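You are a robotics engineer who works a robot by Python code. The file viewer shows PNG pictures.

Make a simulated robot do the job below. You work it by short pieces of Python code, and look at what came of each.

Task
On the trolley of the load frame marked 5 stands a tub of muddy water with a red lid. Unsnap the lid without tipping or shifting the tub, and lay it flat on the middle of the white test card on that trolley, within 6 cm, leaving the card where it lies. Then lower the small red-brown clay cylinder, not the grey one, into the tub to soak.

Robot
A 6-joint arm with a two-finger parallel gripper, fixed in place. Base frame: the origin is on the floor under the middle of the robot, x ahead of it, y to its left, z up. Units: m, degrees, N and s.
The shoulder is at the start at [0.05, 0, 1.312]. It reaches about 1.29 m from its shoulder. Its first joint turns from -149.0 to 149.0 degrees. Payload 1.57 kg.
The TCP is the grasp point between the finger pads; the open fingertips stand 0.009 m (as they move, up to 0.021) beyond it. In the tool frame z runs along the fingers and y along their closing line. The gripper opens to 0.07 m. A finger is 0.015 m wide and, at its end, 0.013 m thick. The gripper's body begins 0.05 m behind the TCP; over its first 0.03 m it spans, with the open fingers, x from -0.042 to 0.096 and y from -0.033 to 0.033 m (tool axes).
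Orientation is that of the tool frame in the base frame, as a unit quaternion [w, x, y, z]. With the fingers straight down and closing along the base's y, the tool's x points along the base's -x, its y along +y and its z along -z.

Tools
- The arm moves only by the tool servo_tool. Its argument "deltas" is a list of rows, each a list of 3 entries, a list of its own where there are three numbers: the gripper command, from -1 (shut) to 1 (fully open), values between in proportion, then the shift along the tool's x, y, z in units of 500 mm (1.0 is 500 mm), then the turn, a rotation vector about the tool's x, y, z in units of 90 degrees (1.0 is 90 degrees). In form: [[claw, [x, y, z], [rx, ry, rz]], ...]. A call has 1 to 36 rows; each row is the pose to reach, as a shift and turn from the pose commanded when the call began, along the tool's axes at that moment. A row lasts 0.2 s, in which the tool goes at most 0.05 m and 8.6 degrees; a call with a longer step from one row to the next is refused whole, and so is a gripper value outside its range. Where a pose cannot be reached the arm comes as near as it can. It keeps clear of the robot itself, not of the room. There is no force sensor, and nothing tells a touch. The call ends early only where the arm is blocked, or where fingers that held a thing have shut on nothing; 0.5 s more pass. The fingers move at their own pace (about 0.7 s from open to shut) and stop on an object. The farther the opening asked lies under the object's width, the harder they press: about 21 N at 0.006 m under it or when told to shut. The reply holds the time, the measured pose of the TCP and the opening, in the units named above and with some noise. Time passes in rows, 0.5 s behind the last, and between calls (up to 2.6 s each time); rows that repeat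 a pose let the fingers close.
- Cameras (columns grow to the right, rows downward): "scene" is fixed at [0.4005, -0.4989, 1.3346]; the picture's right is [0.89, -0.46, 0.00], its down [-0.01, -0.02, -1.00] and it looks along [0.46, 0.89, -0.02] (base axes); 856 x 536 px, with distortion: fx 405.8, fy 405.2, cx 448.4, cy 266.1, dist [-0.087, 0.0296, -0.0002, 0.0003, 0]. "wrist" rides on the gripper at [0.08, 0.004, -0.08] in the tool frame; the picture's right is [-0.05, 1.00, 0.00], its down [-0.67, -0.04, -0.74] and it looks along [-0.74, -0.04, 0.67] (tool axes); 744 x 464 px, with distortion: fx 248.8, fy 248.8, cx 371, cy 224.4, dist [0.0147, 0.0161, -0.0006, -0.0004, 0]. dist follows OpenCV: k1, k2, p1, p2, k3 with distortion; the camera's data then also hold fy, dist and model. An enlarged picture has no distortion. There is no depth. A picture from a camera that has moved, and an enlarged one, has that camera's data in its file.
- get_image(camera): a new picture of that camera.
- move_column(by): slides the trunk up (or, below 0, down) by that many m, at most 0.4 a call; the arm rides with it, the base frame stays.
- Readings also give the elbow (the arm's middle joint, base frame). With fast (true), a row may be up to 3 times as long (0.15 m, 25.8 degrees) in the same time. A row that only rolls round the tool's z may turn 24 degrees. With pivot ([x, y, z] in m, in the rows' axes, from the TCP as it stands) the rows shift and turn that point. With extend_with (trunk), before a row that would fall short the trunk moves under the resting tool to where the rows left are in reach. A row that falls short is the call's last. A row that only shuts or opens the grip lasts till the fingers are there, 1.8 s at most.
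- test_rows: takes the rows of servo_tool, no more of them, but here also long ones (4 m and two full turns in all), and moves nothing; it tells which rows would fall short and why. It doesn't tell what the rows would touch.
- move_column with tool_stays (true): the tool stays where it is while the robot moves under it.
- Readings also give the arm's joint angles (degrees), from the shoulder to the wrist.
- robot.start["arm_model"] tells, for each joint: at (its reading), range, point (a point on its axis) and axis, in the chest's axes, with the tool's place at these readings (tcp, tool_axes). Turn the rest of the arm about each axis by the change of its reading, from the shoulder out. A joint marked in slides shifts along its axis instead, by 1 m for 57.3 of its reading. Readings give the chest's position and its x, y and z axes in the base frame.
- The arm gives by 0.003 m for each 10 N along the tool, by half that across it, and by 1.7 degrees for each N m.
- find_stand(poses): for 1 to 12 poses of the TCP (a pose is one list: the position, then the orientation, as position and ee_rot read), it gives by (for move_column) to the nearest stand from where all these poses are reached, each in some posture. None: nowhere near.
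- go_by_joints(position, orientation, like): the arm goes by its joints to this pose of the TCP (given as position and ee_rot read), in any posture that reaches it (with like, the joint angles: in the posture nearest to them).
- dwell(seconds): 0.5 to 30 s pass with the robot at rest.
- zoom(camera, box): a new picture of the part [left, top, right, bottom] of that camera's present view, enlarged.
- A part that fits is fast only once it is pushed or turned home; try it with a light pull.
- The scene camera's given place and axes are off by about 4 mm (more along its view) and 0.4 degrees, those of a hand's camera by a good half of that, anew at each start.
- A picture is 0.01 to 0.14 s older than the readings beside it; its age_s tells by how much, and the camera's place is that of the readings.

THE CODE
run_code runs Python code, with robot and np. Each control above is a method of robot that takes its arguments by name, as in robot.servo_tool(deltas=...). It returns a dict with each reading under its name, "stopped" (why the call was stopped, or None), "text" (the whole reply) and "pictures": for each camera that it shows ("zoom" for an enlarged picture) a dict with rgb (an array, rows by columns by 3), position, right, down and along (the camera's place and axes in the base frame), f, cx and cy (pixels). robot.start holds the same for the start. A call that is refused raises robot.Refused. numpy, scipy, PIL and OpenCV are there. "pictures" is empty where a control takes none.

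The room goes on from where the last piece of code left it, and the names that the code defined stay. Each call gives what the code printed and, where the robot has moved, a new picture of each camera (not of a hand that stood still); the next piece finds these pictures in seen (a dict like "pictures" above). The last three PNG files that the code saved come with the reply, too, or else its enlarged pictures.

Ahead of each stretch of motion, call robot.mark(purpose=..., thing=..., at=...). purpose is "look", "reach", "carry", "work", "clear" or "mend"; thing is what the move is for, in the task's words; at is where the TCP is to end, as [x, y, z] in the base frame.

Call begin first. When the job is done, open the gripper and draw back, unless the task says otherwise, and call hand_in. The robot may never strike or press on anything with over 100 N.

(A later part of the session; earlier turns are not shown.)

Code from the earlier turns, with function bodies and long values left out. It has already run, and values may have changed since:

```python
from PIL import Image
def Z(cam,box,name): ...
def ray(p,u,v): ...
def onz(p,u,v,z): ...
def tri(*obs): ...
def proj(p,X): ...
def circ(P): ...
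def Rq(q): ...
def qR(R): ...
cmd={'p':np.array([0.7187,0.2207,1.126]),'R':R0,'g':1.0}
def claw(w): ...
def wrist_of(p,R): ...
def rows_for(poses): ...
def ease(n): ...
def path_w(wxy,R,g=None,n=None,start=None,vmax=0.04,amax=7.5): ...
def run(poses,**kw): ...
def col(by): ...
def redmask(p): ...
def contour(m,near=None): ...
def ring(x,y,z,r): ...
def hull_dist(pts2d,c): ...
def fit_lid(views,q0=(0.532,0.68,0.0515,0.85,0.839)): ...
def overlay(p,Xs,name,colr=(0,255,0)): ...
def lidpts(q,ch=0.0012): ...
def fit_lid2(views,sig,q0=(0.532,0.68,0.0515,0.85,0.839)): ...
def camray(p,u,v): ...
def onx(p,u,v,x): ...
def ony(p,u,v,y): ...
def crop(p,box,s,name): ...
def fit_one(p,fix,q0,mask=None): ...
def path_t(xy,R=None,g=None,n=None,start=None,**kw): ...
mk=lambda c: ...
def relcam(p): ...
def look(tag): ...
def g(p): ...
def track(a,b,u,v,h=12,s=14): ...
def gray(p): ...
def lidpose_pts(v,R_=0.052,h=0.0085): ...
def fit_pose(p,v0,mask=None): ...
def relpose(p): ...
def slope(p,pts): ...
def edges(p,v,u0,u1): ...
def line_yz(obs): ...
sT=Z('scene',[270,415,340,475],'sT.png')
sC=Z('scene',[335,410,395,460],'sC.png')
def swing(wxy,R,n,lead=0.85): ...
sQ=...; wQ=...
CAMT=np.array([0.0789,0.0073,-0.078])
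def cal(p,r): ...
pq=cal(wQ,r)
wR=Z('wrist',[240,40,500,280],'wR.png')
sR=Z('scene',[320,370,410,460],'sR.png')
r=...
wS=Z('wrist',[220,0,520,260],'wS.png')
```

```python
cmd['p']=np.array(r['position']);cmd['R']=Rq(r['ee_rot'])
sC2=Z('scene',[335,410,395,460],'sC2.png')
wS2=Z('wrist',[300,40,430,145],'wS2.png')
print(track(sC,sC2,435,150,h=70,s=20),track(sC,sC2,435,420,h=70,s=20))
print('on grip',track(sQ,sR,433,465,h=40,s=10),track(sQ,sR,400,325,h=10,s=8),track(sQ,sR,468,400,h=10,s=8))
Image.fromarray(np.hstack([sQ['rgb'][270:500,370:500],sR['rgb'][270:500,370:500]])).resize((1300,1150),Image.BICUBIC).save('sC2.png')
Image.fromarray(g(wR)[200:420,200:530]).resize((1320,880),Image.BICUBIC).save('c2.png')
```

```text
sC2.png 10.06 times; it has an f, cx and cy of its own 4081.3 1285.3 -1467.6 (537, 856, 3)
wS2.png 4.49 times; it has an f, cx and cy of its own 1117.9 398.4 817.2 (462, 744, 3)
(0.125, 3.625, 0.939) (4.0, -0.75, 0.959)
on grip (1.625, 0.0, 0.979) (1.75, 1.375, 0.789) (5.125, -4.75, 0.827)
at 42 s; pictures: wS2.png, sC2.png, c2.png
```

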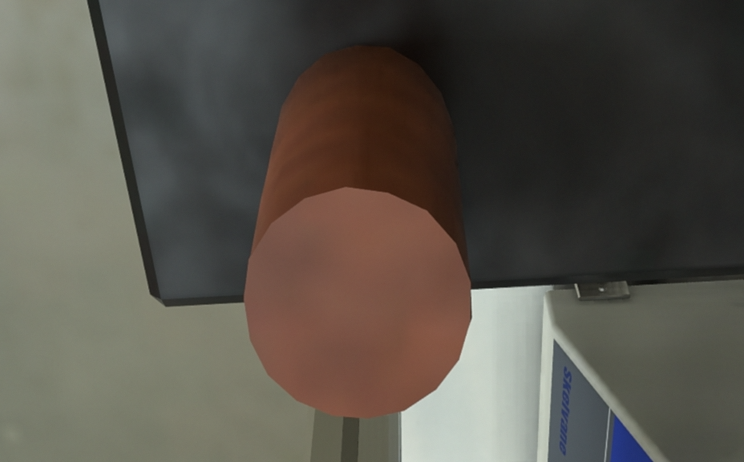

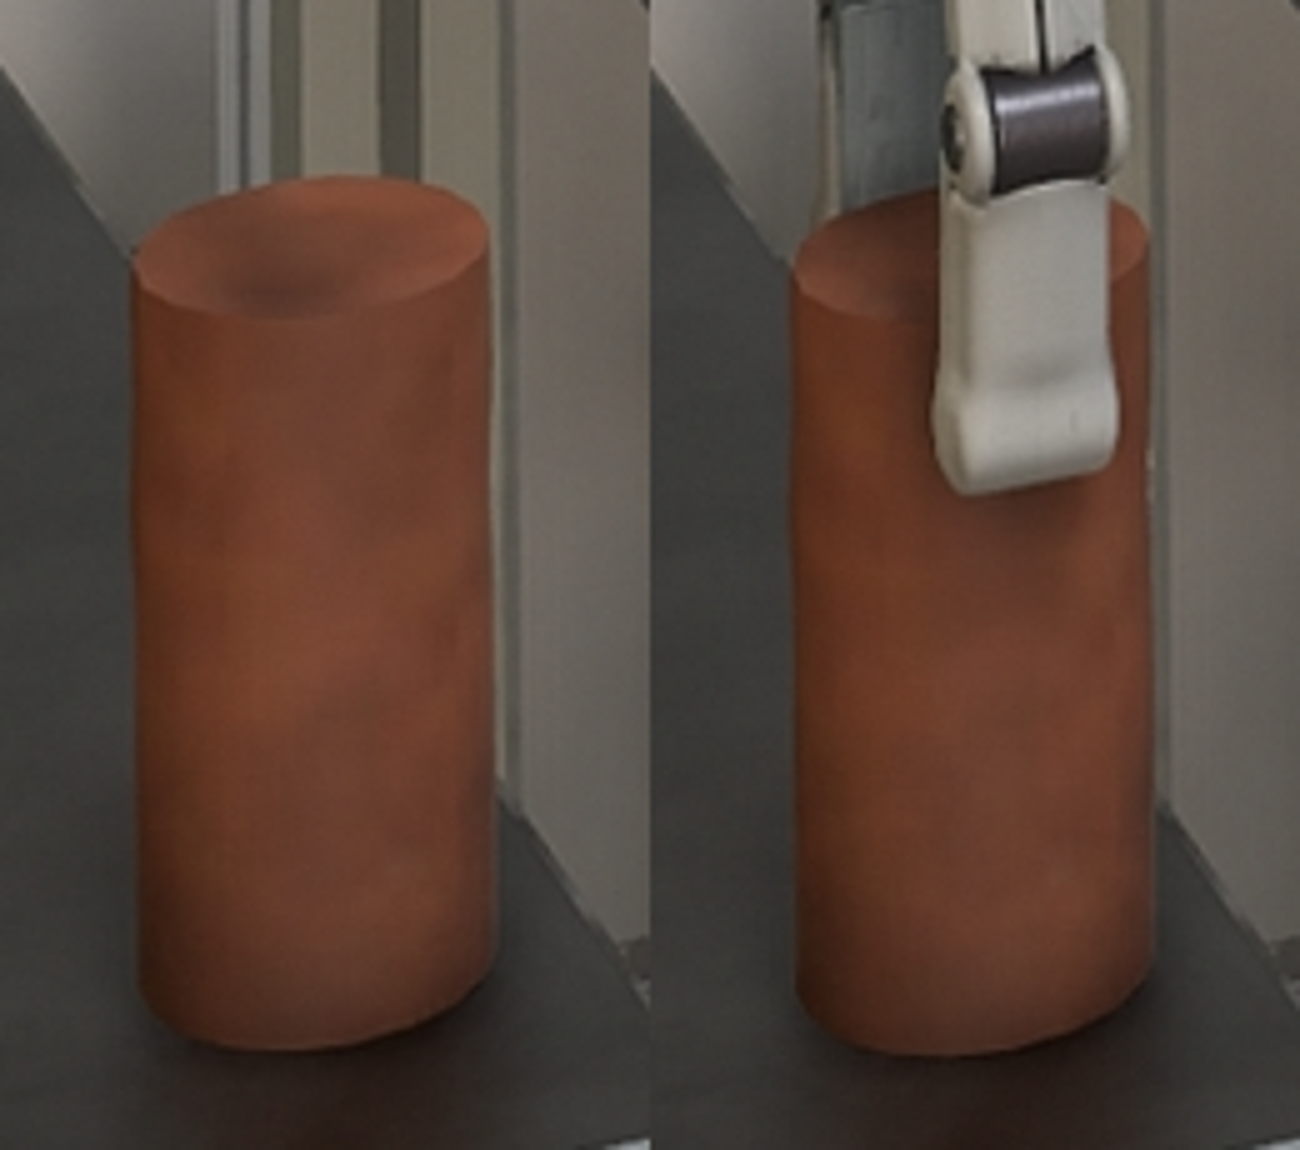

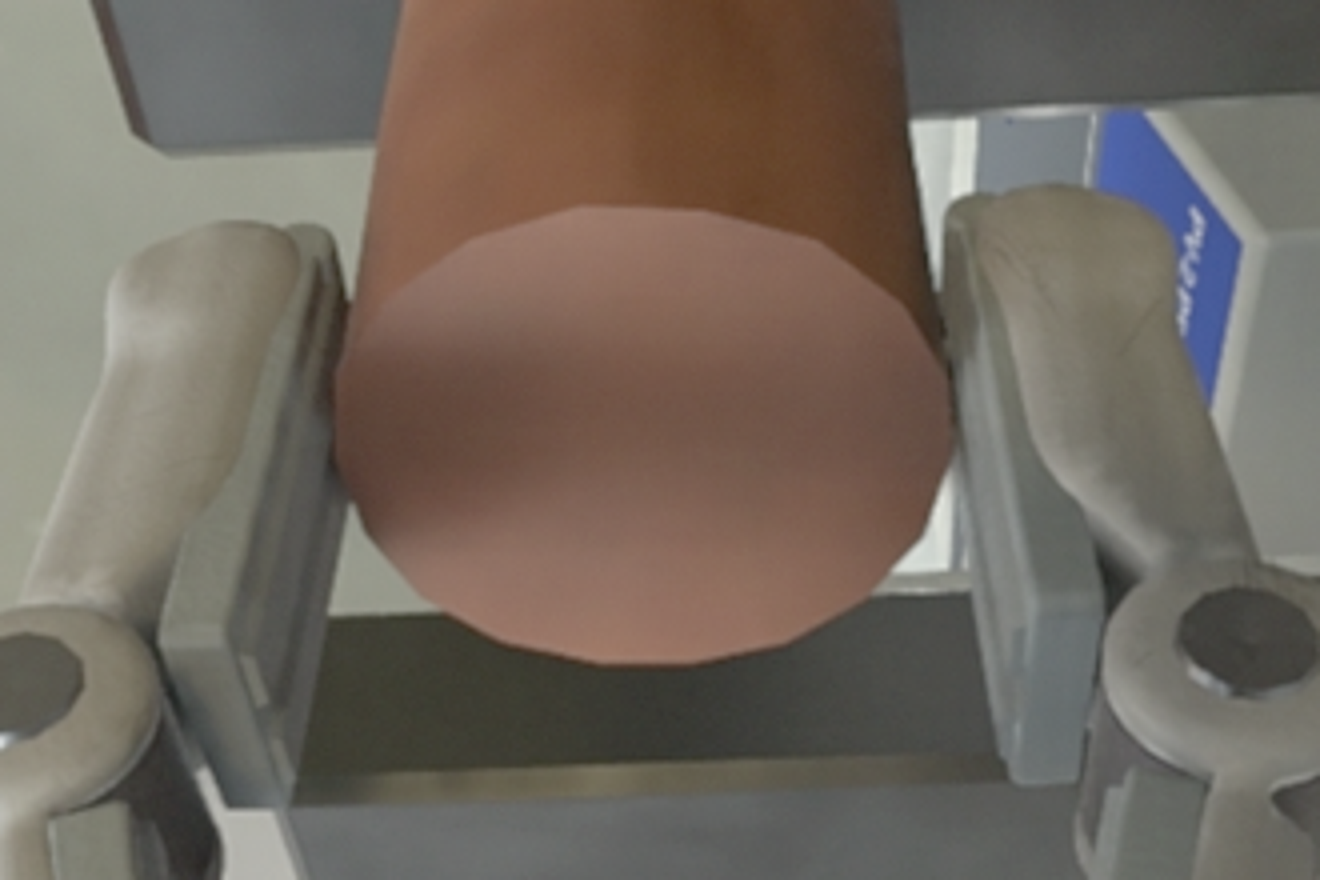

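```python
wS3=Z('wrist',[300,40,430,145],'wS3.png')
print(track(wS2,wS3,358,300,h=130,s=15),wS2['position'],wS3['position'],wS['position'])
pq=cal(wS2,r)
pts=[(245,312),(250,264),(272,226),(306,199),(347,187),(389,192),(428,210),(456,243),(471,290),(466,340),(437,388),(400,412),(355,418),(310,411),(270,385),(252,350)]
for zl in (0.8365,0.8375): print(circ([onz(pq,*uv,zl) for uv in pts]), r['position'])
sC3=Z('scene',[335,410,395,460],'sC3.png')
Image.fromarray(np.dstack([gray(sC),gray(sC3),gray(sC3)])[100:470,330:540]).resize((630,1110),Image.BICUBIC).save('c1.png')
```

```text
wS3.png 4.49 times; it has an f, cx and cy of its own 1117.9 398.4 817.2 (462, 744, 3)
(0.0, 0.0, 1.0) [0.638  0.6775 1.0199] [0.638  0.6775 1.0199] [0.638  0.6775 1.0199]
(array([0.7189, 0.6693, 0.0185]), np.float64(0.000876230935343305)) [0.7188, 0.6725, 0.9386]
(array([0.7185, 0.6694, 0.0184]), np.float64(0.0008713741808548288)) [0.7188, 0.6725, 0.9386]
sC3.png 10.06 times; it has an f, cx and cy of its own 4081.3 1285.3 -1467.6 (537, 856, 3)
at 42 s; pictures: wS3.png, sC3.png, c1.png
```

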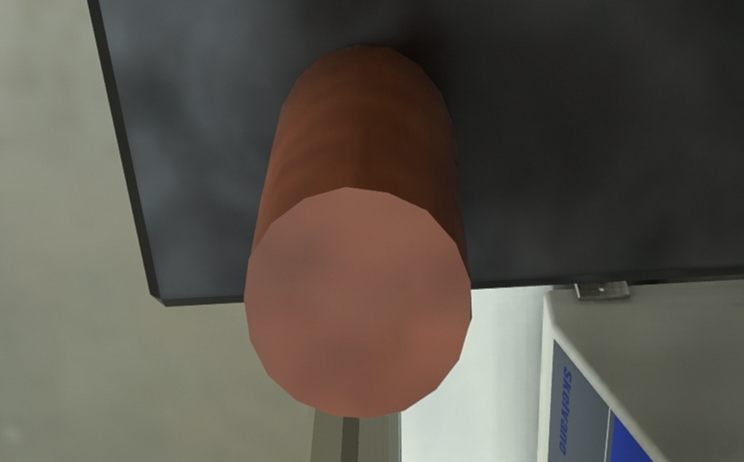

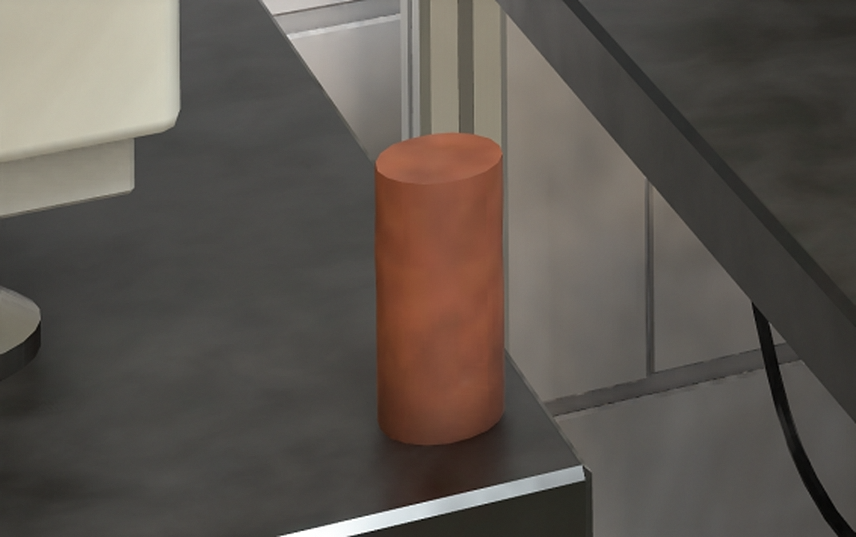

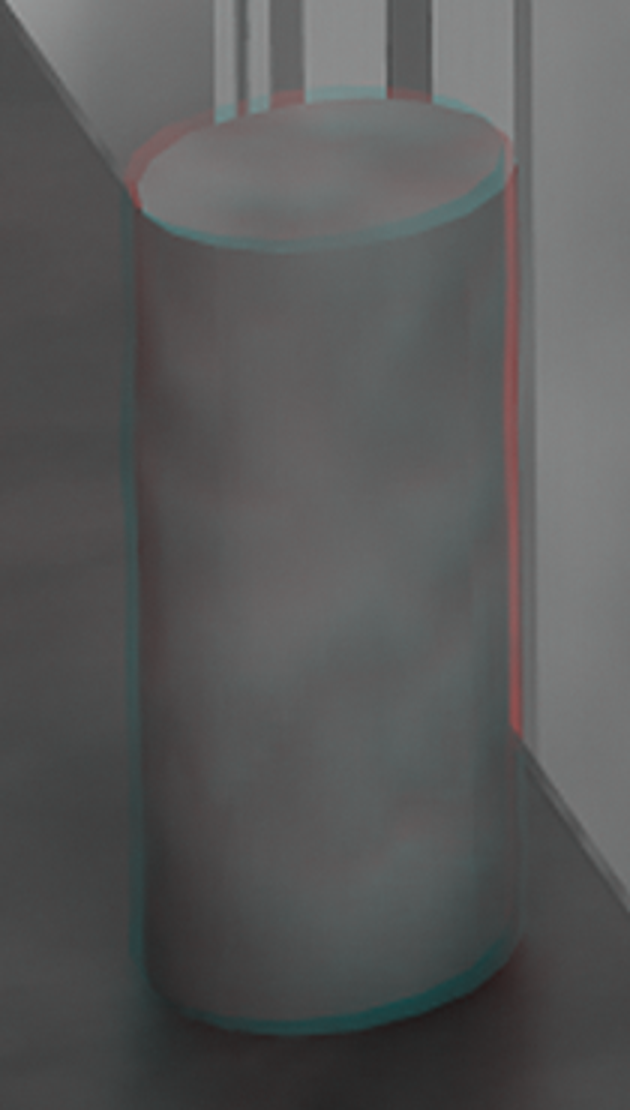

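```python
robot.mark(purpose='mend',thing='small red-brown clay cylinder',at=[0.719,0.671,0.830])
r=run(path_t([cmd['p'][0]+0.0003,cmd['p'][1]-0.003],g=claw(0.056),n=2))
r=col(0.830-0.9385)
r=run([(cmd['p'],cmd['R'],claw(0.044)),(cmd['p'],cmd['R'],-1.0),(cmd['p'],cmd['R'],-1.0)])
rg=r
wT=Z('wrist',[240,40,500,280],'wT.png')
sT1=robot.zoom(camera='scene',box=[320,370,410,460])['pictures']['zoom']
robot.mark(purpose='carry',thing='small red-brown clay cylinder, into the tub',at=[0.525,0.673,0.833])
r=col(0.01)
wU=Z('wrist',[240,40,500,280],'wU.png')
sU=Z('scene',[320,370,410,460],'sU.png')
Image.fromarray(np.hstack([sT1['rgb'][250:500,370:500],sU['rgb'][250:500,370:500]])).resize((1040,1000),Image.BICUBIC).save('sU.png')
```

```text
clock: 42.3
position: [0.7191, 0.6705, 0.939]
ee_rot: [-0.001, 0.002, 1.0, 0.001]
width: 0.0561
joint angles: [-45.0, 0.0, 13.5, 13.2, 0.1, -90.1, 45.1]
elbow: [0.6499, 0.5991, 1.1272]
joints allow a turn about the tool's z of: [120.0, -210.0]
trunk travel left (down, up): [-0.621, 0.349]
chest position: [0.0001, -0.0006, 1.1254]
chest axes: [[1.0, 0.0, 0.0], [0.0, 1.0, 0.0], [0.0, 0.0, 1.0]]
stopped None cmd [0.7191 0.6695 0.9386]
clock: 43.9
position: [0.7197, 0.6714, 0.8303]
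ee_rot: [-0.001, 0.002, 1.0, 0.0]
width: 0.0561
joint angles: [-45.0, 0.0, 13.5, 13.2, 0.1, -90.1, 45.1]
elbow: [0.6481, 0.5988, 1.0147]
trunk travel left (down, up): [-0.512, 0.458]
chest position: [-0.0004, 0.0009, 1.0156]
chest axes: [[1.0, 0.0, -0.0001], [0.0, 1.0, -0.0004], [0.0001, 0.0004, 1.0]]
stopped None cmd [0.7191 0.6695 0.8301]
clock: 45.0
position: [0.7193, 0.672, 0.8305]
ee_rot: [-0.001, 0.002, 1.0, 0.0]
width: 0.0363
joint angles: [-45.1, 0.0, 13.6, 13.2, 0.1, -90.1, 45.2]
elbow: [0.649, 0.6009, 1.0191]
joints allow a turn about the tool's z of: [120.0, -210.0]
trunk travel left (down, up): [-0.512, 0.458]
chest position: [0.0005, -0.0004, 1.0159]
chest axes: [[1.0, 0.0, 0.0001], [0.0, 1.0, -0.0001], [-0.0001, 0.0001, 1.0]]
stopped None cmd [0.7191 0.6695 0.8301]
wT.png 1.94 times; it has an f, cx and cy of its own 483.8 373.7 353.5 (462, 744, 3)
clock: 45.9
position: [0.7192, 0.6717, 0.8423]
ee_rot: [-0.001, 0.002, 1.0, 0.0]
width: 0.0363
joint angles: [-45.1, 0.0, 13.6, 13.2, 0.1, -90.1, 45.2]
elbow: [0.6473, 0.6, 1.0293]
trunk travel left (down, up): [-0.522, 0.448]
chest position: [-0.0004, -0.0003, 1.0272]
chest axes: [[1.0, 0.0, -0.0001], [0.0, 1.0, -0.0002], [0.0001, 0.0002, 1.0]]
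stopped None cmd [0.7191 0.6695 0.8401]
wU.png 1.94 times; it has an f, cx and cy of its own 483.8 373.7 353.5 (462, 744, 3)
sU.png 5.65 times; it has an f, cx and cy of its own 2294.5 910.5 -592.3 (537, 856, 3)
at 46 s; pictures: scene, wrist, wT.png, wU.png, sU.png
```

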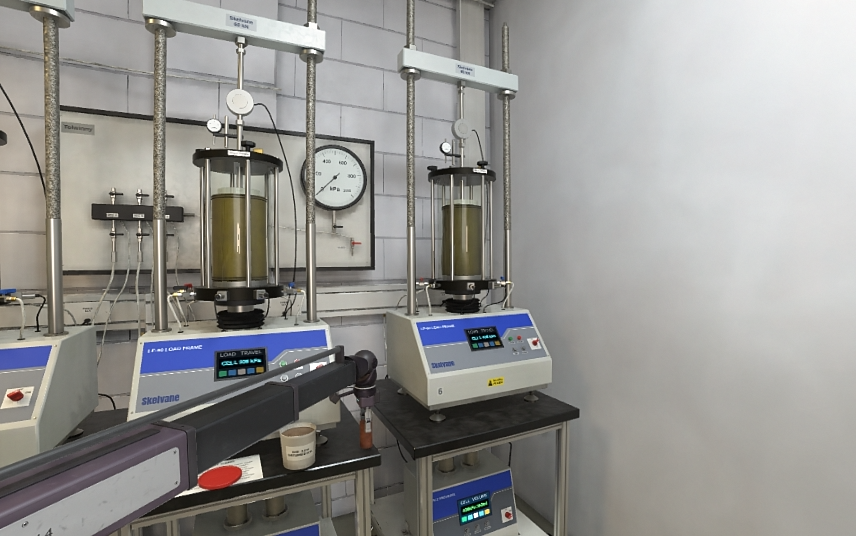

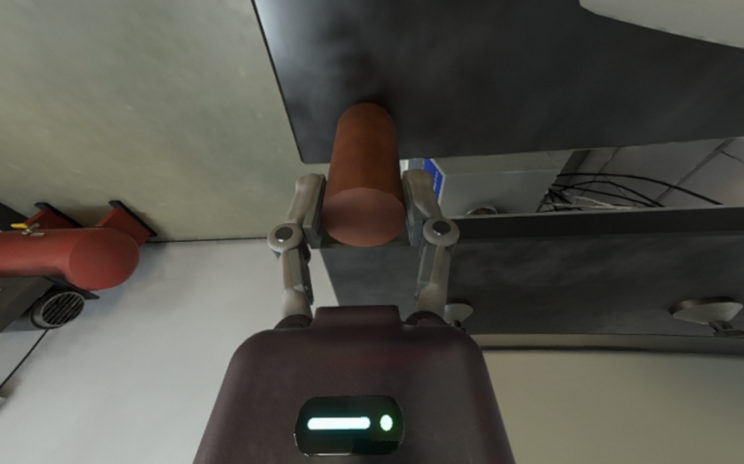

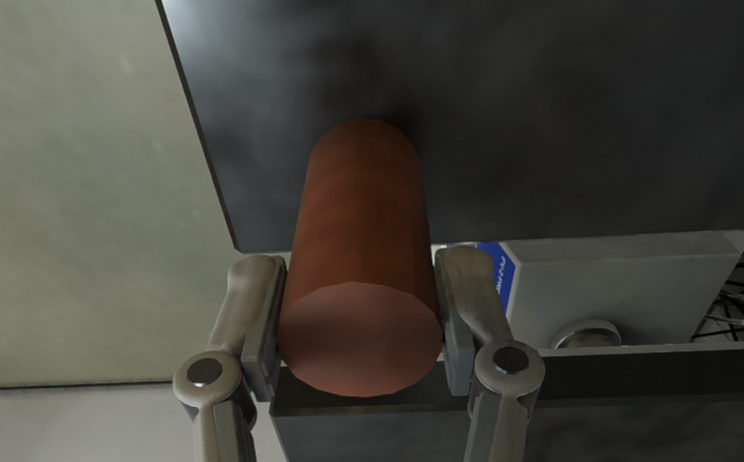

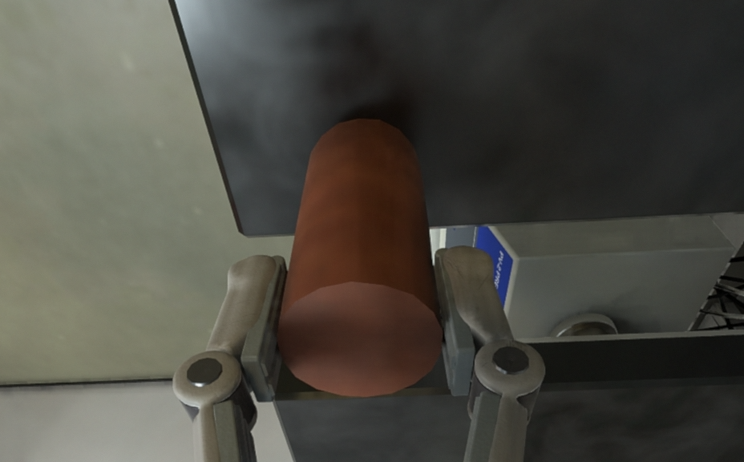

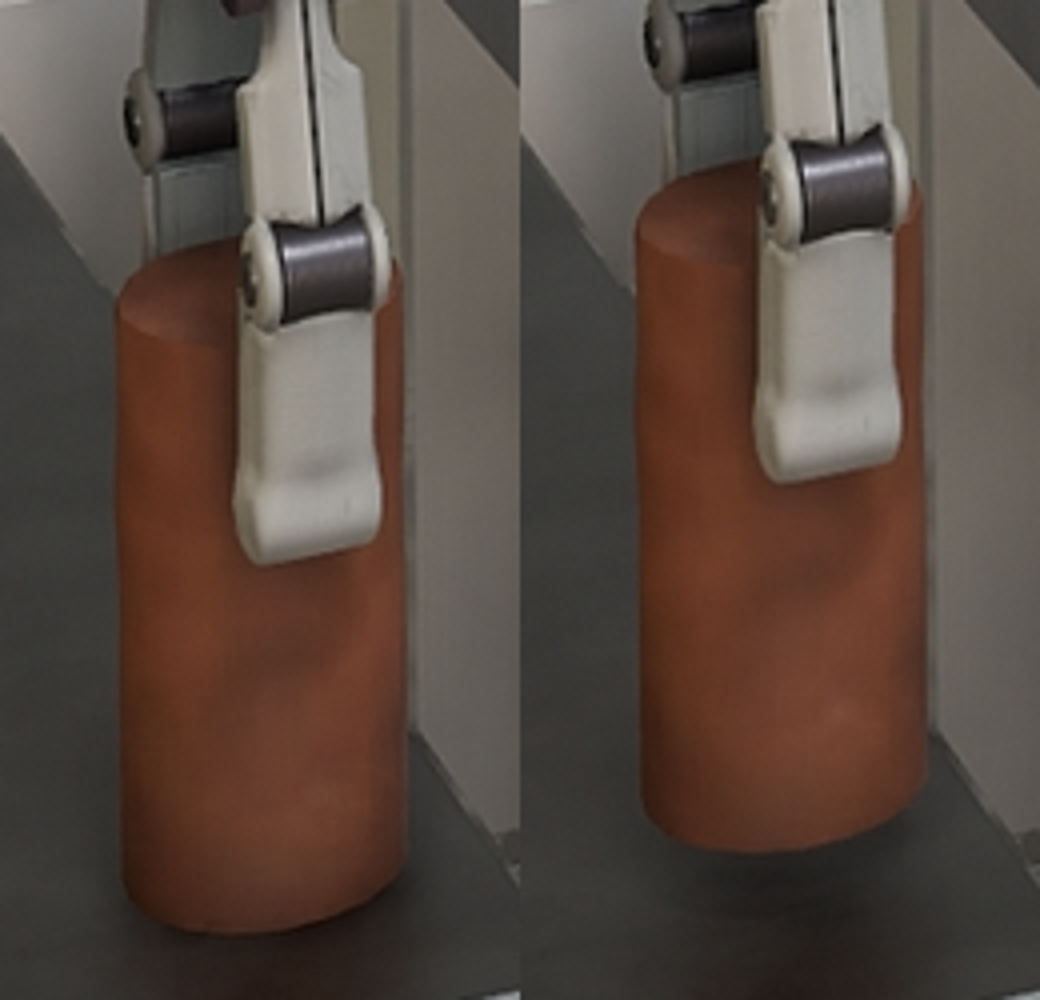

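```python
r=col(0.11)
wV=robot.zoom(camera='wrist',box=[240,40,500,280])['pictures']['zoom']
sl=track(wU,wV,360,290,h=40,s=15);print('slip',sl)
if r['stopped'] is None and r['width']>0.034 and abs(sl[1])<3:
    r=run(path_t([0.5250,0.6715],vmax=0.025))
wW=Z('wrist',[220,0,520,260],'wW.png')
sW=Z('scene',[250,370,350,475],'sW.png')
```

```text
clock: 47.7
position: [0.7183, 0.6718, 0.9513]
ee_rot: [-0.001, 0.002, 1.0, 0.0]
width: 0.0363
joint angles: [-45.1, 0.0, 13.6, 13.2, 0.1, -90.1, 45.2]
elbow: [0.6509, 0.6006, 1.1378]
trunk travel left (down, up): [-0.632, 0.338]
chest position: [0.001, 0.0007, 1.1369]
chest axes: [[1.0, 0.0, -0.0002], [0.0, 1.0, -0.0003], [0.0002, 0.0003, 1.0]]
stopped None cmd [0.7191 0.6695 0.9501]
slip (1.375, -0.125, 0.983)
clock: 50.6
position: [0.5252, 0.6728, 0.952]
ee_rot: [-0.001, 0.002, 1.0, 0.0]
width: 0.0363
joint angles: [-54.7, 0.0, 10.0, 9.7, 0.1, -90.1, 54.8]
elbow: [0.4693, 0.5892, 1.1386]
joints allow a turn about the tool's z of: [110.0, -220.0]
trunk travel left (down, up): [-0.632, 0.338]
chest position: [0.0008, 0.0006, 1.1369]
chest axes: [[1.0, 0.0, 0.0], [0.0, 1.0, -0.0002], [0.0, 0.0002, 1.0]]
stopped None cmd [0.525  0.6715 0.9501]
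wW.png 1.81 times; it has an f, cx and cy of its own 450.6 373.4 397.2 (462, 744, 3)
sW.png 4.76 times; it has an f, cx and cy of its own 1932.9 1156.8 -501.1 (537, 856, 3)
at 51 s; pictures: scene, wrist, wW.png, sW.png
```

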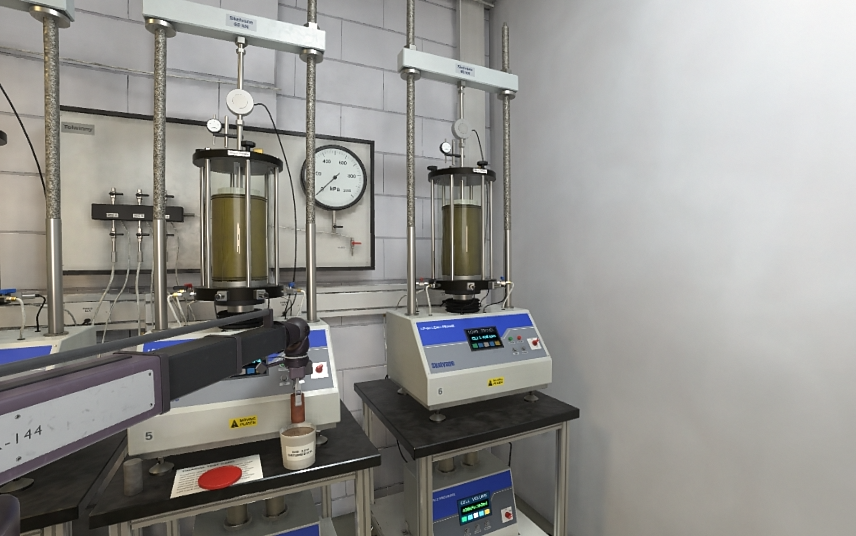

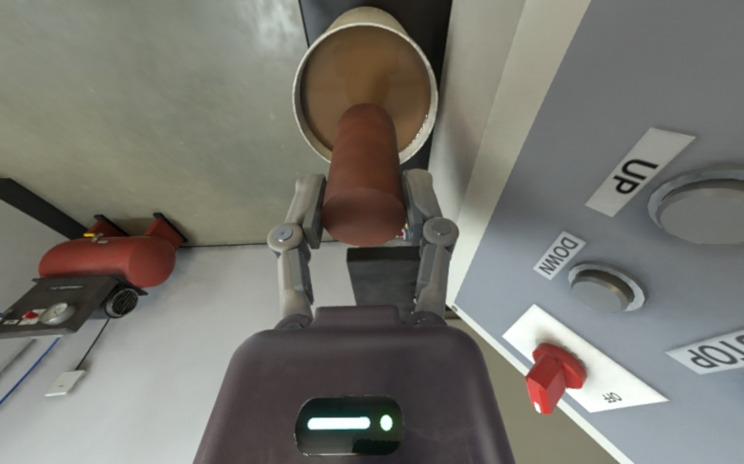

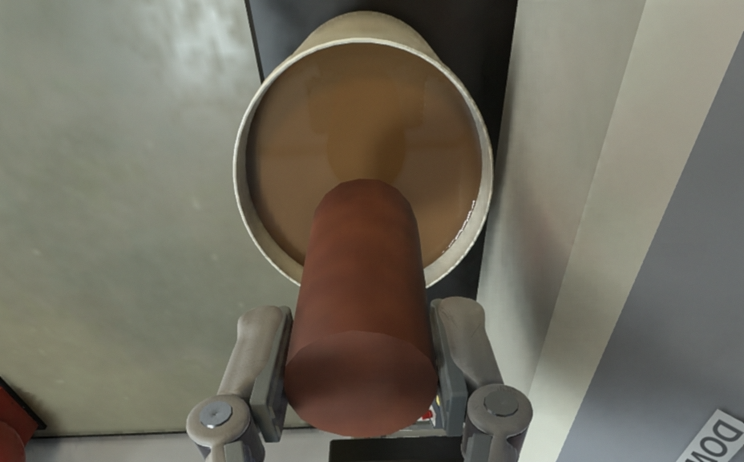

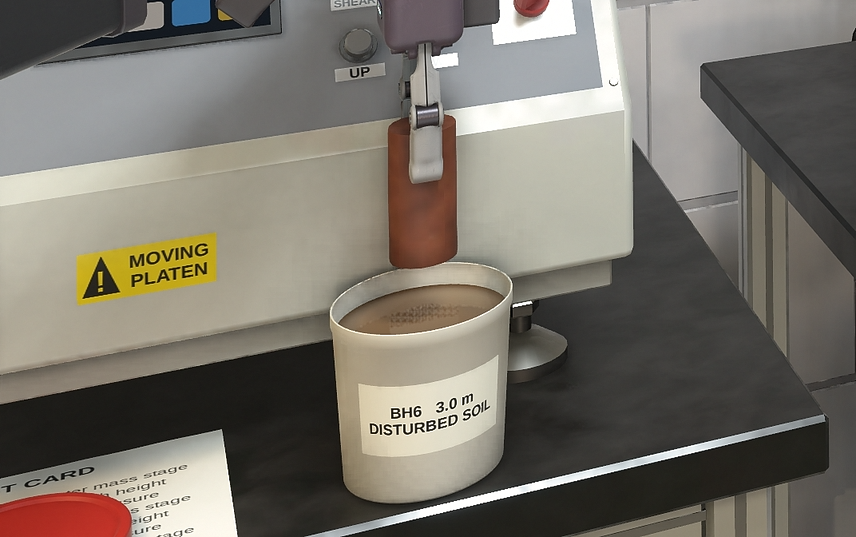

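```python
pq=cal(wW,r)
cr,e=circ([onz(pq,*uv,0.856) for uv in [(235,170),(244,120),(270,78),(310,51),(360,40),(410,50),(450,75),(480,120),(492,170),(483,220),(455,263),(272,263),(245,222)]])
print(cr,e,r['position'])
if np.linalg.norm(cr[:2]-np.array(r['position'][:2]))<0.004:
    r=col(-0.08)
    wX=Z('wrist',[220,0,520,260],'wX.png')
    sX=Z('scene',[270,415,340,475],'sX.png')
```

```text
[0.5245 0.6725 0.0488] 0.00031092769821806227 [0.5252, 0.6728, 0.952]
clock: 52.1
position: [0.5259, 0.6721, 0.8713]
ee_rot: [-0.001, 0.002, 1.0, 0.0]
width: 0.0363
joint angles: [-54.7, 0.0, 10.0, 9.7, 0.1, -90.1, 54.8]
elbow: [0.4676, 0.5911, 1.0569]
trunk travel left (down, up): [-0.552, 0.418]
chest position: [0.0004, -0.0013, 1.0557]
chest axes: [[1.0, 0.0, 0.0], [0.0, 1.0, -0.0001], [0.0, 0.0001, 1.0]]
stopped None cmd [0.525  0.6715 0.8701]
wX.png 1.81 times; it has an f, cx and cy of its own 450.6 373.4 397.2 (462, 744, 3)
sX.png 8.22 times; it has an f, cx and cy of its own 3337.2 1643.4 -1249.0 (537, 856, 3)
at 52 s; pictures: scene, wrist, wX.png, sX.png
```

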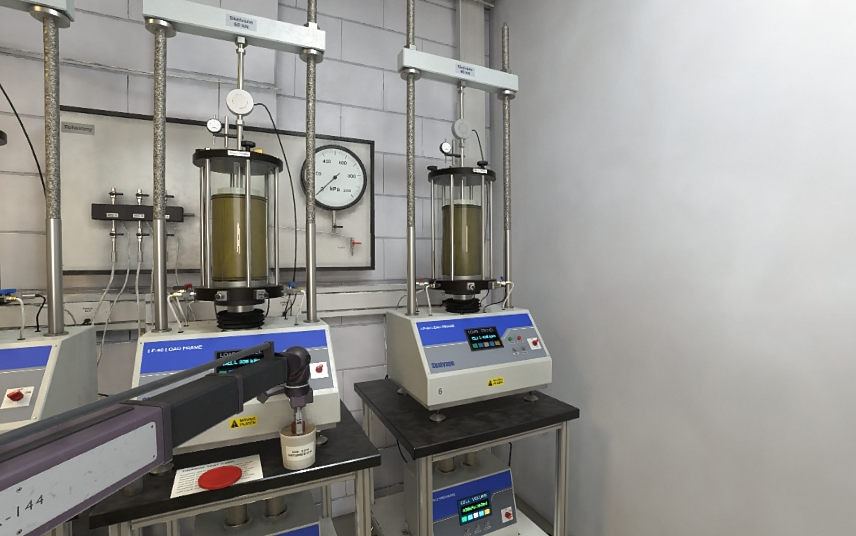

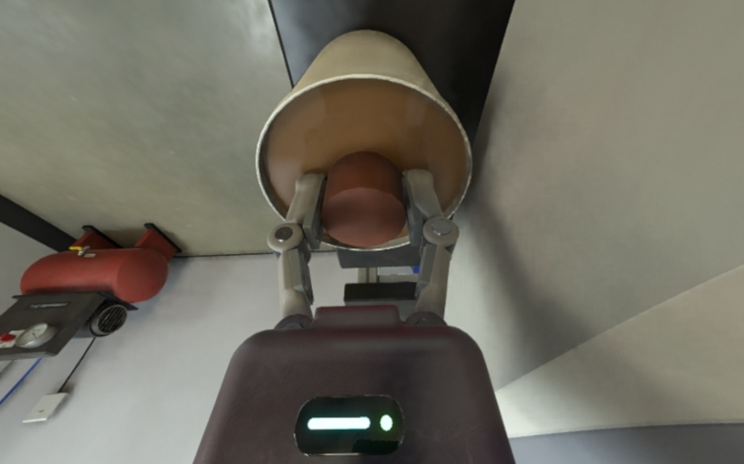

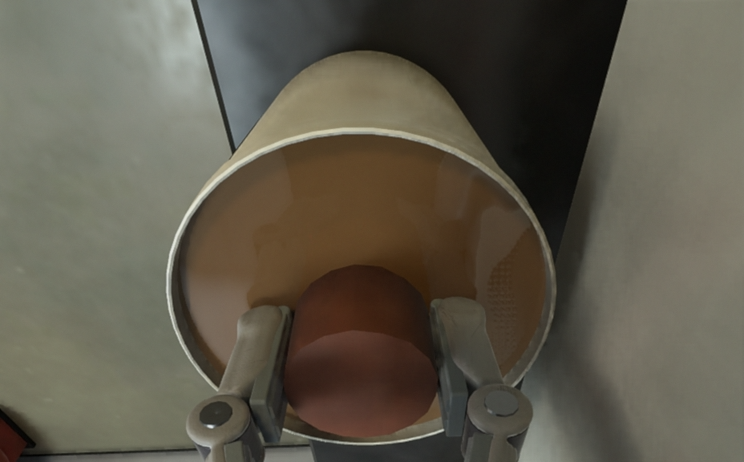

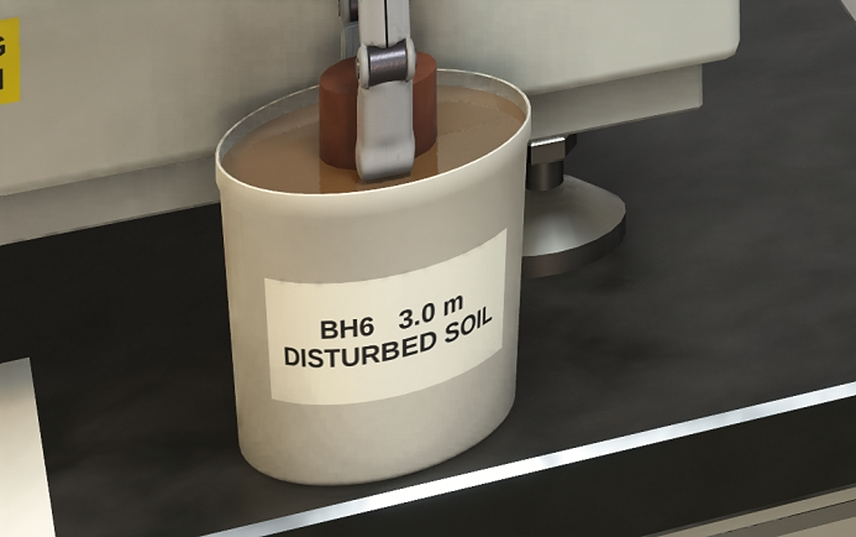

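```python
def prof(p,u0=452,u1=462,v0=62,v1=115):
    a=p['rgb'][v0:v1,u0:u1].astype(float).mean(1)
    for i,x in enumerate(a): print(v0+i,x.round(0).astype(int).tolist(),end=' | ')
    print()
prof(sT);prof(sX,v1=95)
Image.fromarray(np.vstack([p['rgb'][55:135,420:545] for p in (sT,sX)])).resize((1000,1280),Image.BICUBIC).save('c1.png')
wX2=Z('wrist',[245,110,345,220],'wX2.png')
wX3=Z('wrist',[300,200,430,270],'wX3.png')
rX=r
```

```text
62 [134, 136, 125] | 63 [131, 134, 123] | 64 [129, 130, 120] | 65 [125, 126, 116] | 66 [124, 125, 115] | 67 [122, 123, 112] | 68 [109, 110, 98] | 69 [164, 162, 148] | 70 [237, 232, 214] | 71 [234, 226, 205] | 72 [179, 167, 144] | 73 [178, 166, 142] | 74 [188, 175, 151] | 75 [186, 174, 150] | 76 [184, 172, 149] | 77 [188, 176, 152] | 78 [191, 179, 155] | 79 [194, 181, 158] | 80 [197, 186, 161] | 81 [198, 186, 162] | 82 [198, 187, 163] | 83 [200, 189, 165] | 84 [202, 191, 167] | 85 [203, 193, 169] | 86 [204, 193, 169] | 87 [204, 193, 170] | 88 [204, 193, 170] | 89 [205, 194, 171] | 90 [206, 196, 173] | 91 [207, 197, 173] | 92 [207, 197, 173] | 93 [208, 197, 173] | 94 [208, 198, 173] | 95 [210, 200, 175] | 96 [210, 199, 175] | 97 [208, 197, 173] | 98 [205, 195, 171] | 99 [205, 195, 171] | 100 [203, 193, 170] | 101 [200, 190, 168] | 102 [198, 189, 166] | 103 [195, 186, 164] | 104 [193, 184, 162] | 105 [197, 188, 166] | 106 [198, 186, 163] | 107 [163, 144, 119] | 108 [125, 99, 70] | 109 [129, 100, 69] | 110 [135, 104, 73] | 111 [139, 109, 79] | 112 [146, 117, 87] | 113 [149, 122, 92] | 114 [153, 127, 97] | 
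62 [108, 109, 101] | 63 [105, 107, 99] | 64 [104, 106, 97] | 65 [100, 103, 94] | 66 [100, 102, 94] | 67 [99, 100, 93] | 68 [92, 93, 84] | 69 [126, 126, 114] | 70 [170, 168, 154] | 71 [157, 152, 138] | 72 [106, 101, 87] | 73 [104, 98, 85] | 74 [112, 106, 93] | 75 [110, 104, 92] | 76 [108, 102, 90] | 77 [110, 104, 92] | 78 [110, 105, 92] | 79 [113, 108, 95] | 80 [114, 109, 96] | 81 [112, 108, 95] | 82 [112, 108, 96] | 83 [113, 108, 96] | 84 [112, 107, 95] | 85 [110, 102, 89] | 86 [109, 97, 81] | 87 [111, 95, 76] | 88 [112, 95, 75] | 89 [115, 98, 77] | 90 [117, 100, 78] | 91 [119, 102, 80] | 92 [120, 103, 82] | 93 [123, 106, 85] | 94 [126, 108, 87] | 
wX2.png 4.22 times; it has an f, cx and cy of its own 1049.3 690.7 480.0 (462, 744, 3)
wX3.png 5.73 times; it has an f, cx and cy of its own 1425.1 406.1 170.0 (462, 744, 3)
at 52 s; pictures: c1.png, wX2.png, wX3.png
```

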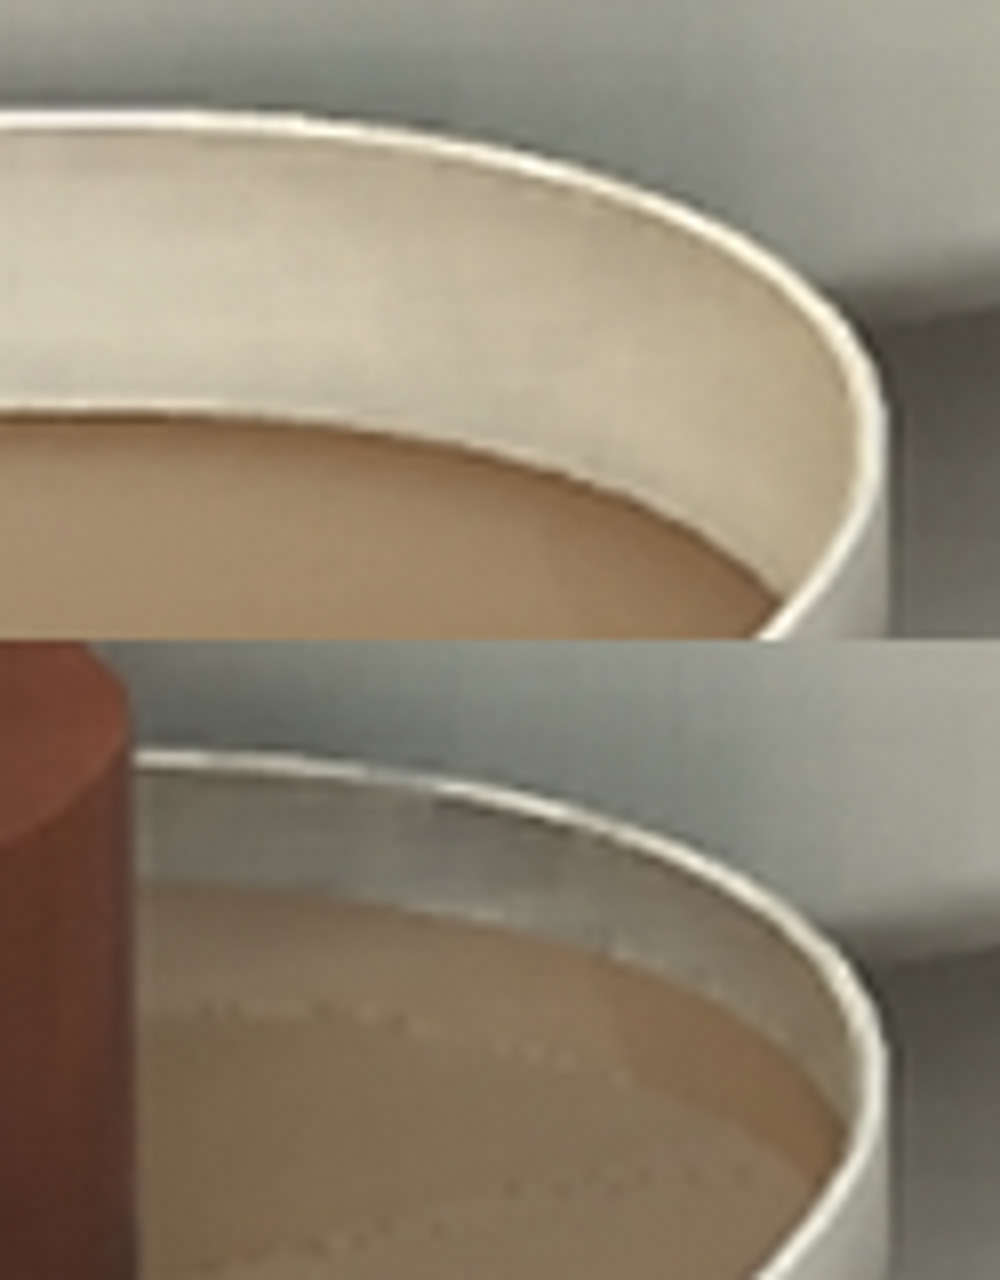

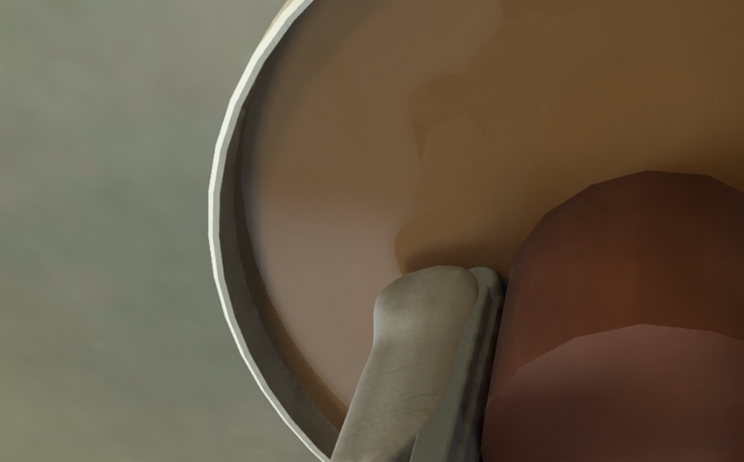

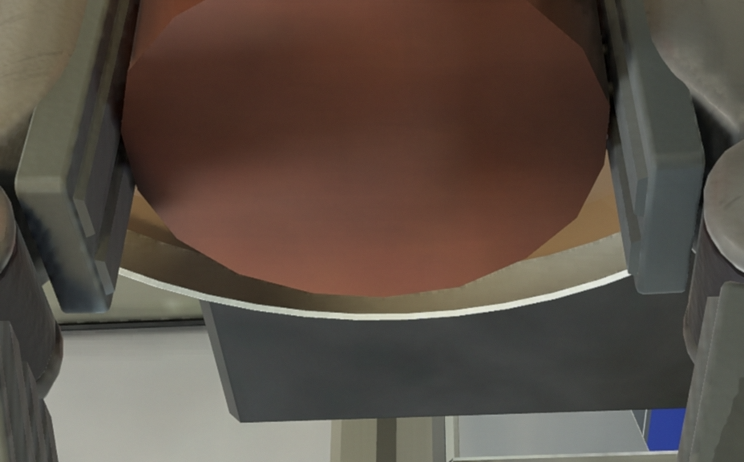

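```python
r=col(-0.014)
sY=Z('scene',[270,415,340,475],'sY.png')
prof(sY,v1=90)
print('finger moved',track(sX,sY,387,66,h=22,s=43))
wY=Z('wrist',[220,40,520,300],'wY.png')
wY3=Z('wrist',[300,210,430,280],'wY3.png')
```

```text
clock: 52.8
position: [0.5265, 0.673, 0.8565]
ee_rot: [-0.001, 0.002, 1.0, 0.0]
width: 0.0363
joint angles: [-54.7, 0.0, 10.0, 9.7, 0.1, -90.1, 54.8]
elbow: [0.4716, 0.5914, 1.0439]
trunk travel left (down, up): [-0.538, 0.432]
chest position: [-0.0003, -0.0003, 1.0435]
chest axes: [[1.0, 0.0, 0.0001], [0.0, 1.0, -0.0001], [-0.0001, 0.0001, 1.0]]
stopped None cmd [0.525  0.6715 0.8561]
sY.png 8.22 times; it has an f, cx and cy of its own 3337.2 1643.4 -1249.0 (537, 856, 3)
62 [111, 113, 104] | 63 [108, 110, 101] | 64 [106, 107, 98] | 65 [104, 105, 96] | 66 [103, 104, 96] | 67 [102, 103, 94] | 68 [94, 94, 84] | 69 [131, 130, 118] | 70 [173, 171, 157] | 71 [154, 150, 136] | 72 [105, 100, 86] | 73 [105, 100, 86] | 74 [109, 104, 90] | 75 [107, 101, 88] | 76 [109, 102, 87] | 77 [113, 102, 85] | 78 [110, 95, 76] | 79 [111, 95, 75] | 80 [113, 96, 76] | 81 [113, 96, 76] | 82 [111, 94, 74] | 83 [110, 93, 74] | 84 [110, 94, 76] | 85 [110, 94, 76] | 86 [112, 95, 76] | 87 [112, 96, 76] | 88 [113, 96, 76] | 89 [113, 96, 77] | 
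finger moved (0.875, 40.25, 0.993)
wY.png 1.79 times; it has an f, cx and cy of its own 446.4 373.4 326.2 (462, 744, 3)
wY3.png 5.73 times; it has an f, cx and cy of its own 1425.1 406.1 112.8 (462, 744, 3)
at 53 s; pictures: scene, wrist, sY.png, wY.png, wY3.png
```

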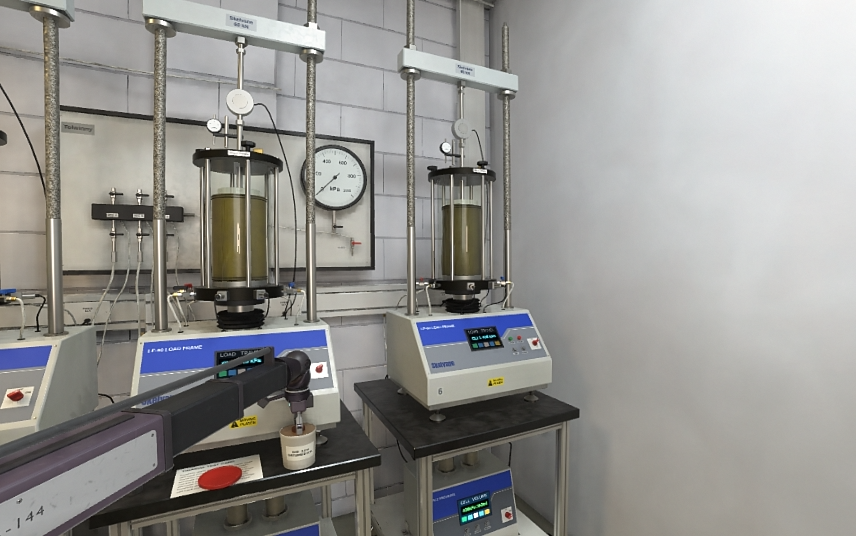

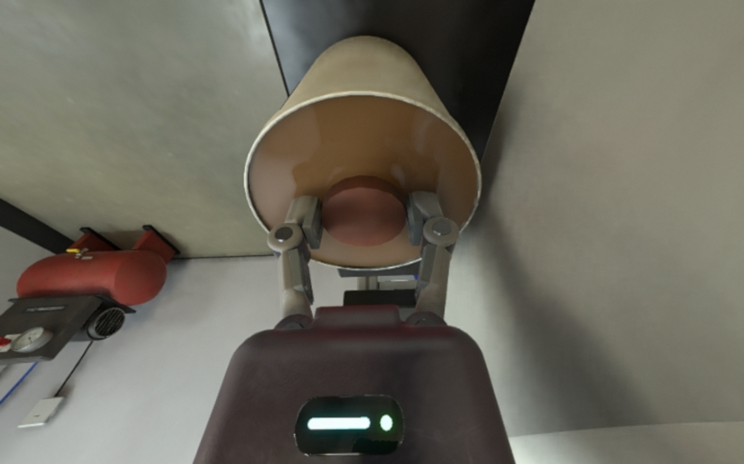

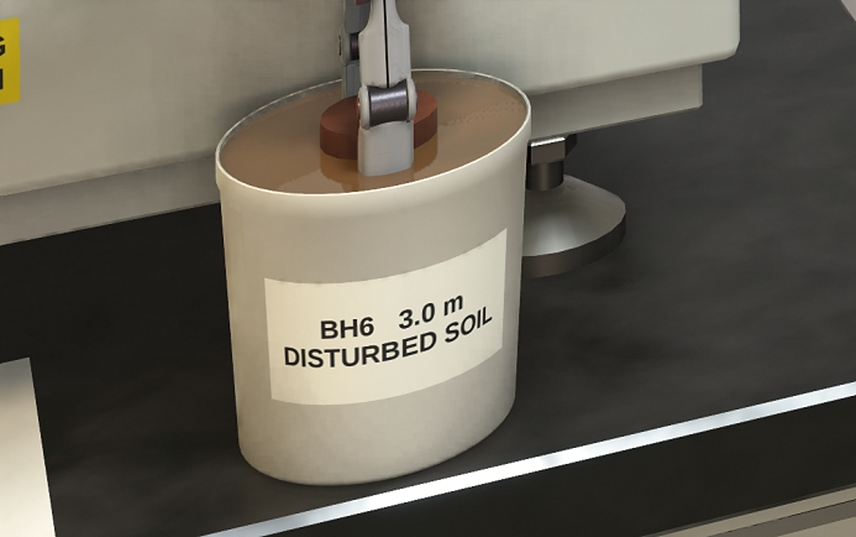

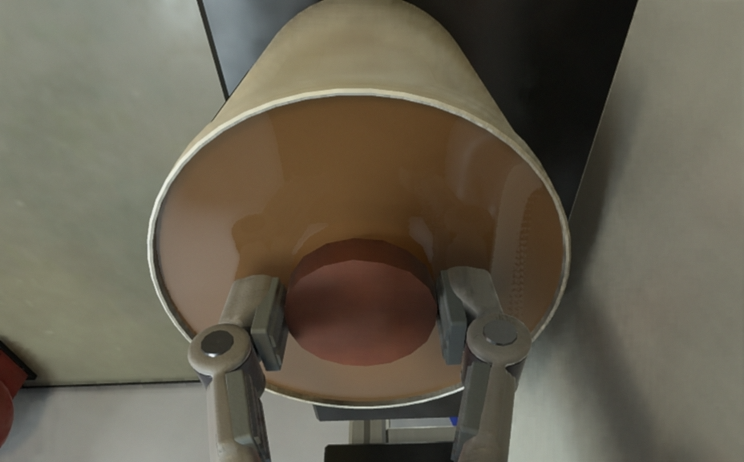

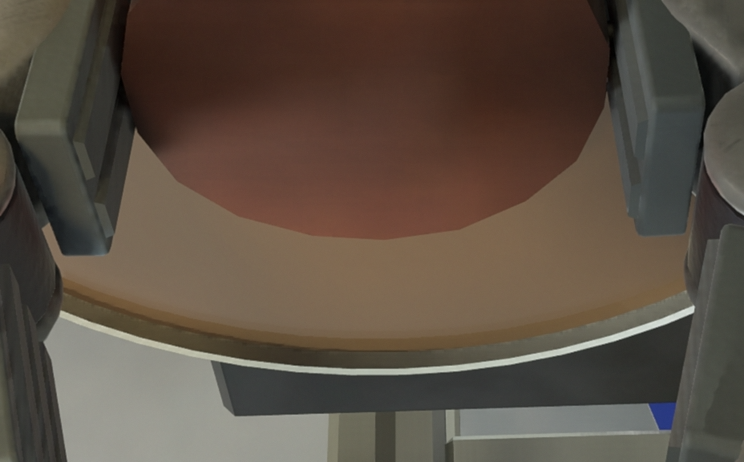

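```python
robot.mark(purpose='carry',thing='small red-brown clay cylinder, into the tub',at=[0.525,0.673,0.846])
r=col(-0.010)
sZ=Z('scene',[270,415,340,475],'sZ.png')
prof(sZ,v0=66,v1=80)
wZ=Z('wrist',[220,40,520,300],'wZ.png')
wZ3=Z('wrist',[320,240,410,300],'wZ3.png')
```

```text
clock: 53.7
position: [0.5258, 0.6727, 0.8472]
ee_rot: [-0.001, 0.002, 1.0, 0.0]
width: 0.0363
joint angles: [-54.7, 0.0, 10.0, 9.7, 0.1, -90.1, 54.8]
elbow: [0.4701, 0.5912, 1.031]
trunk travel left (down, up): [-0.528, 0.442]
chest position: [-0.0004, 0.0001, 1.033]
chest axes: [[1.0, 0.0, 0.0001], [0.0, 1.0, -0.0001], [-0.0001, 0.0001, 1.0]]
stopped None cmd [0.525  0.6715 0.8461]
sZ.png 8.22 times; it has an f, cx and cy of its own 3337.2 1643.4 -1249.0 (537, 856, 3)
66 [104, 105, 96] | 67 [102, 104, 94] | 68 [98, 98, 88] | 69 [132, 128, 114] | 70 [134, 123, 107] | 71 [108, 92, 74] | 72 [105, 87, 69] | 73 [107, 90, 71] | 74 [108, 92, 73] | 75 [108, 91, 73] | 76 [108, 92, 73] | 77 [107, 92, 74] | 78 [108, 92, 74] | 79 [108, 92, 75] | 
wZ.png 1.79 times; it has an f, cx and cy of its own 446.4 373.4 326.2 (462, 744, 3)
wZ3.png 7.70 times; it has an f, cx and cy of its own 1916.6 417.9 -120.0 (462, 744, 3)
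at 54 s; pictures: scene, wrist, sZ.png, wZ.png, wZ3.png
```

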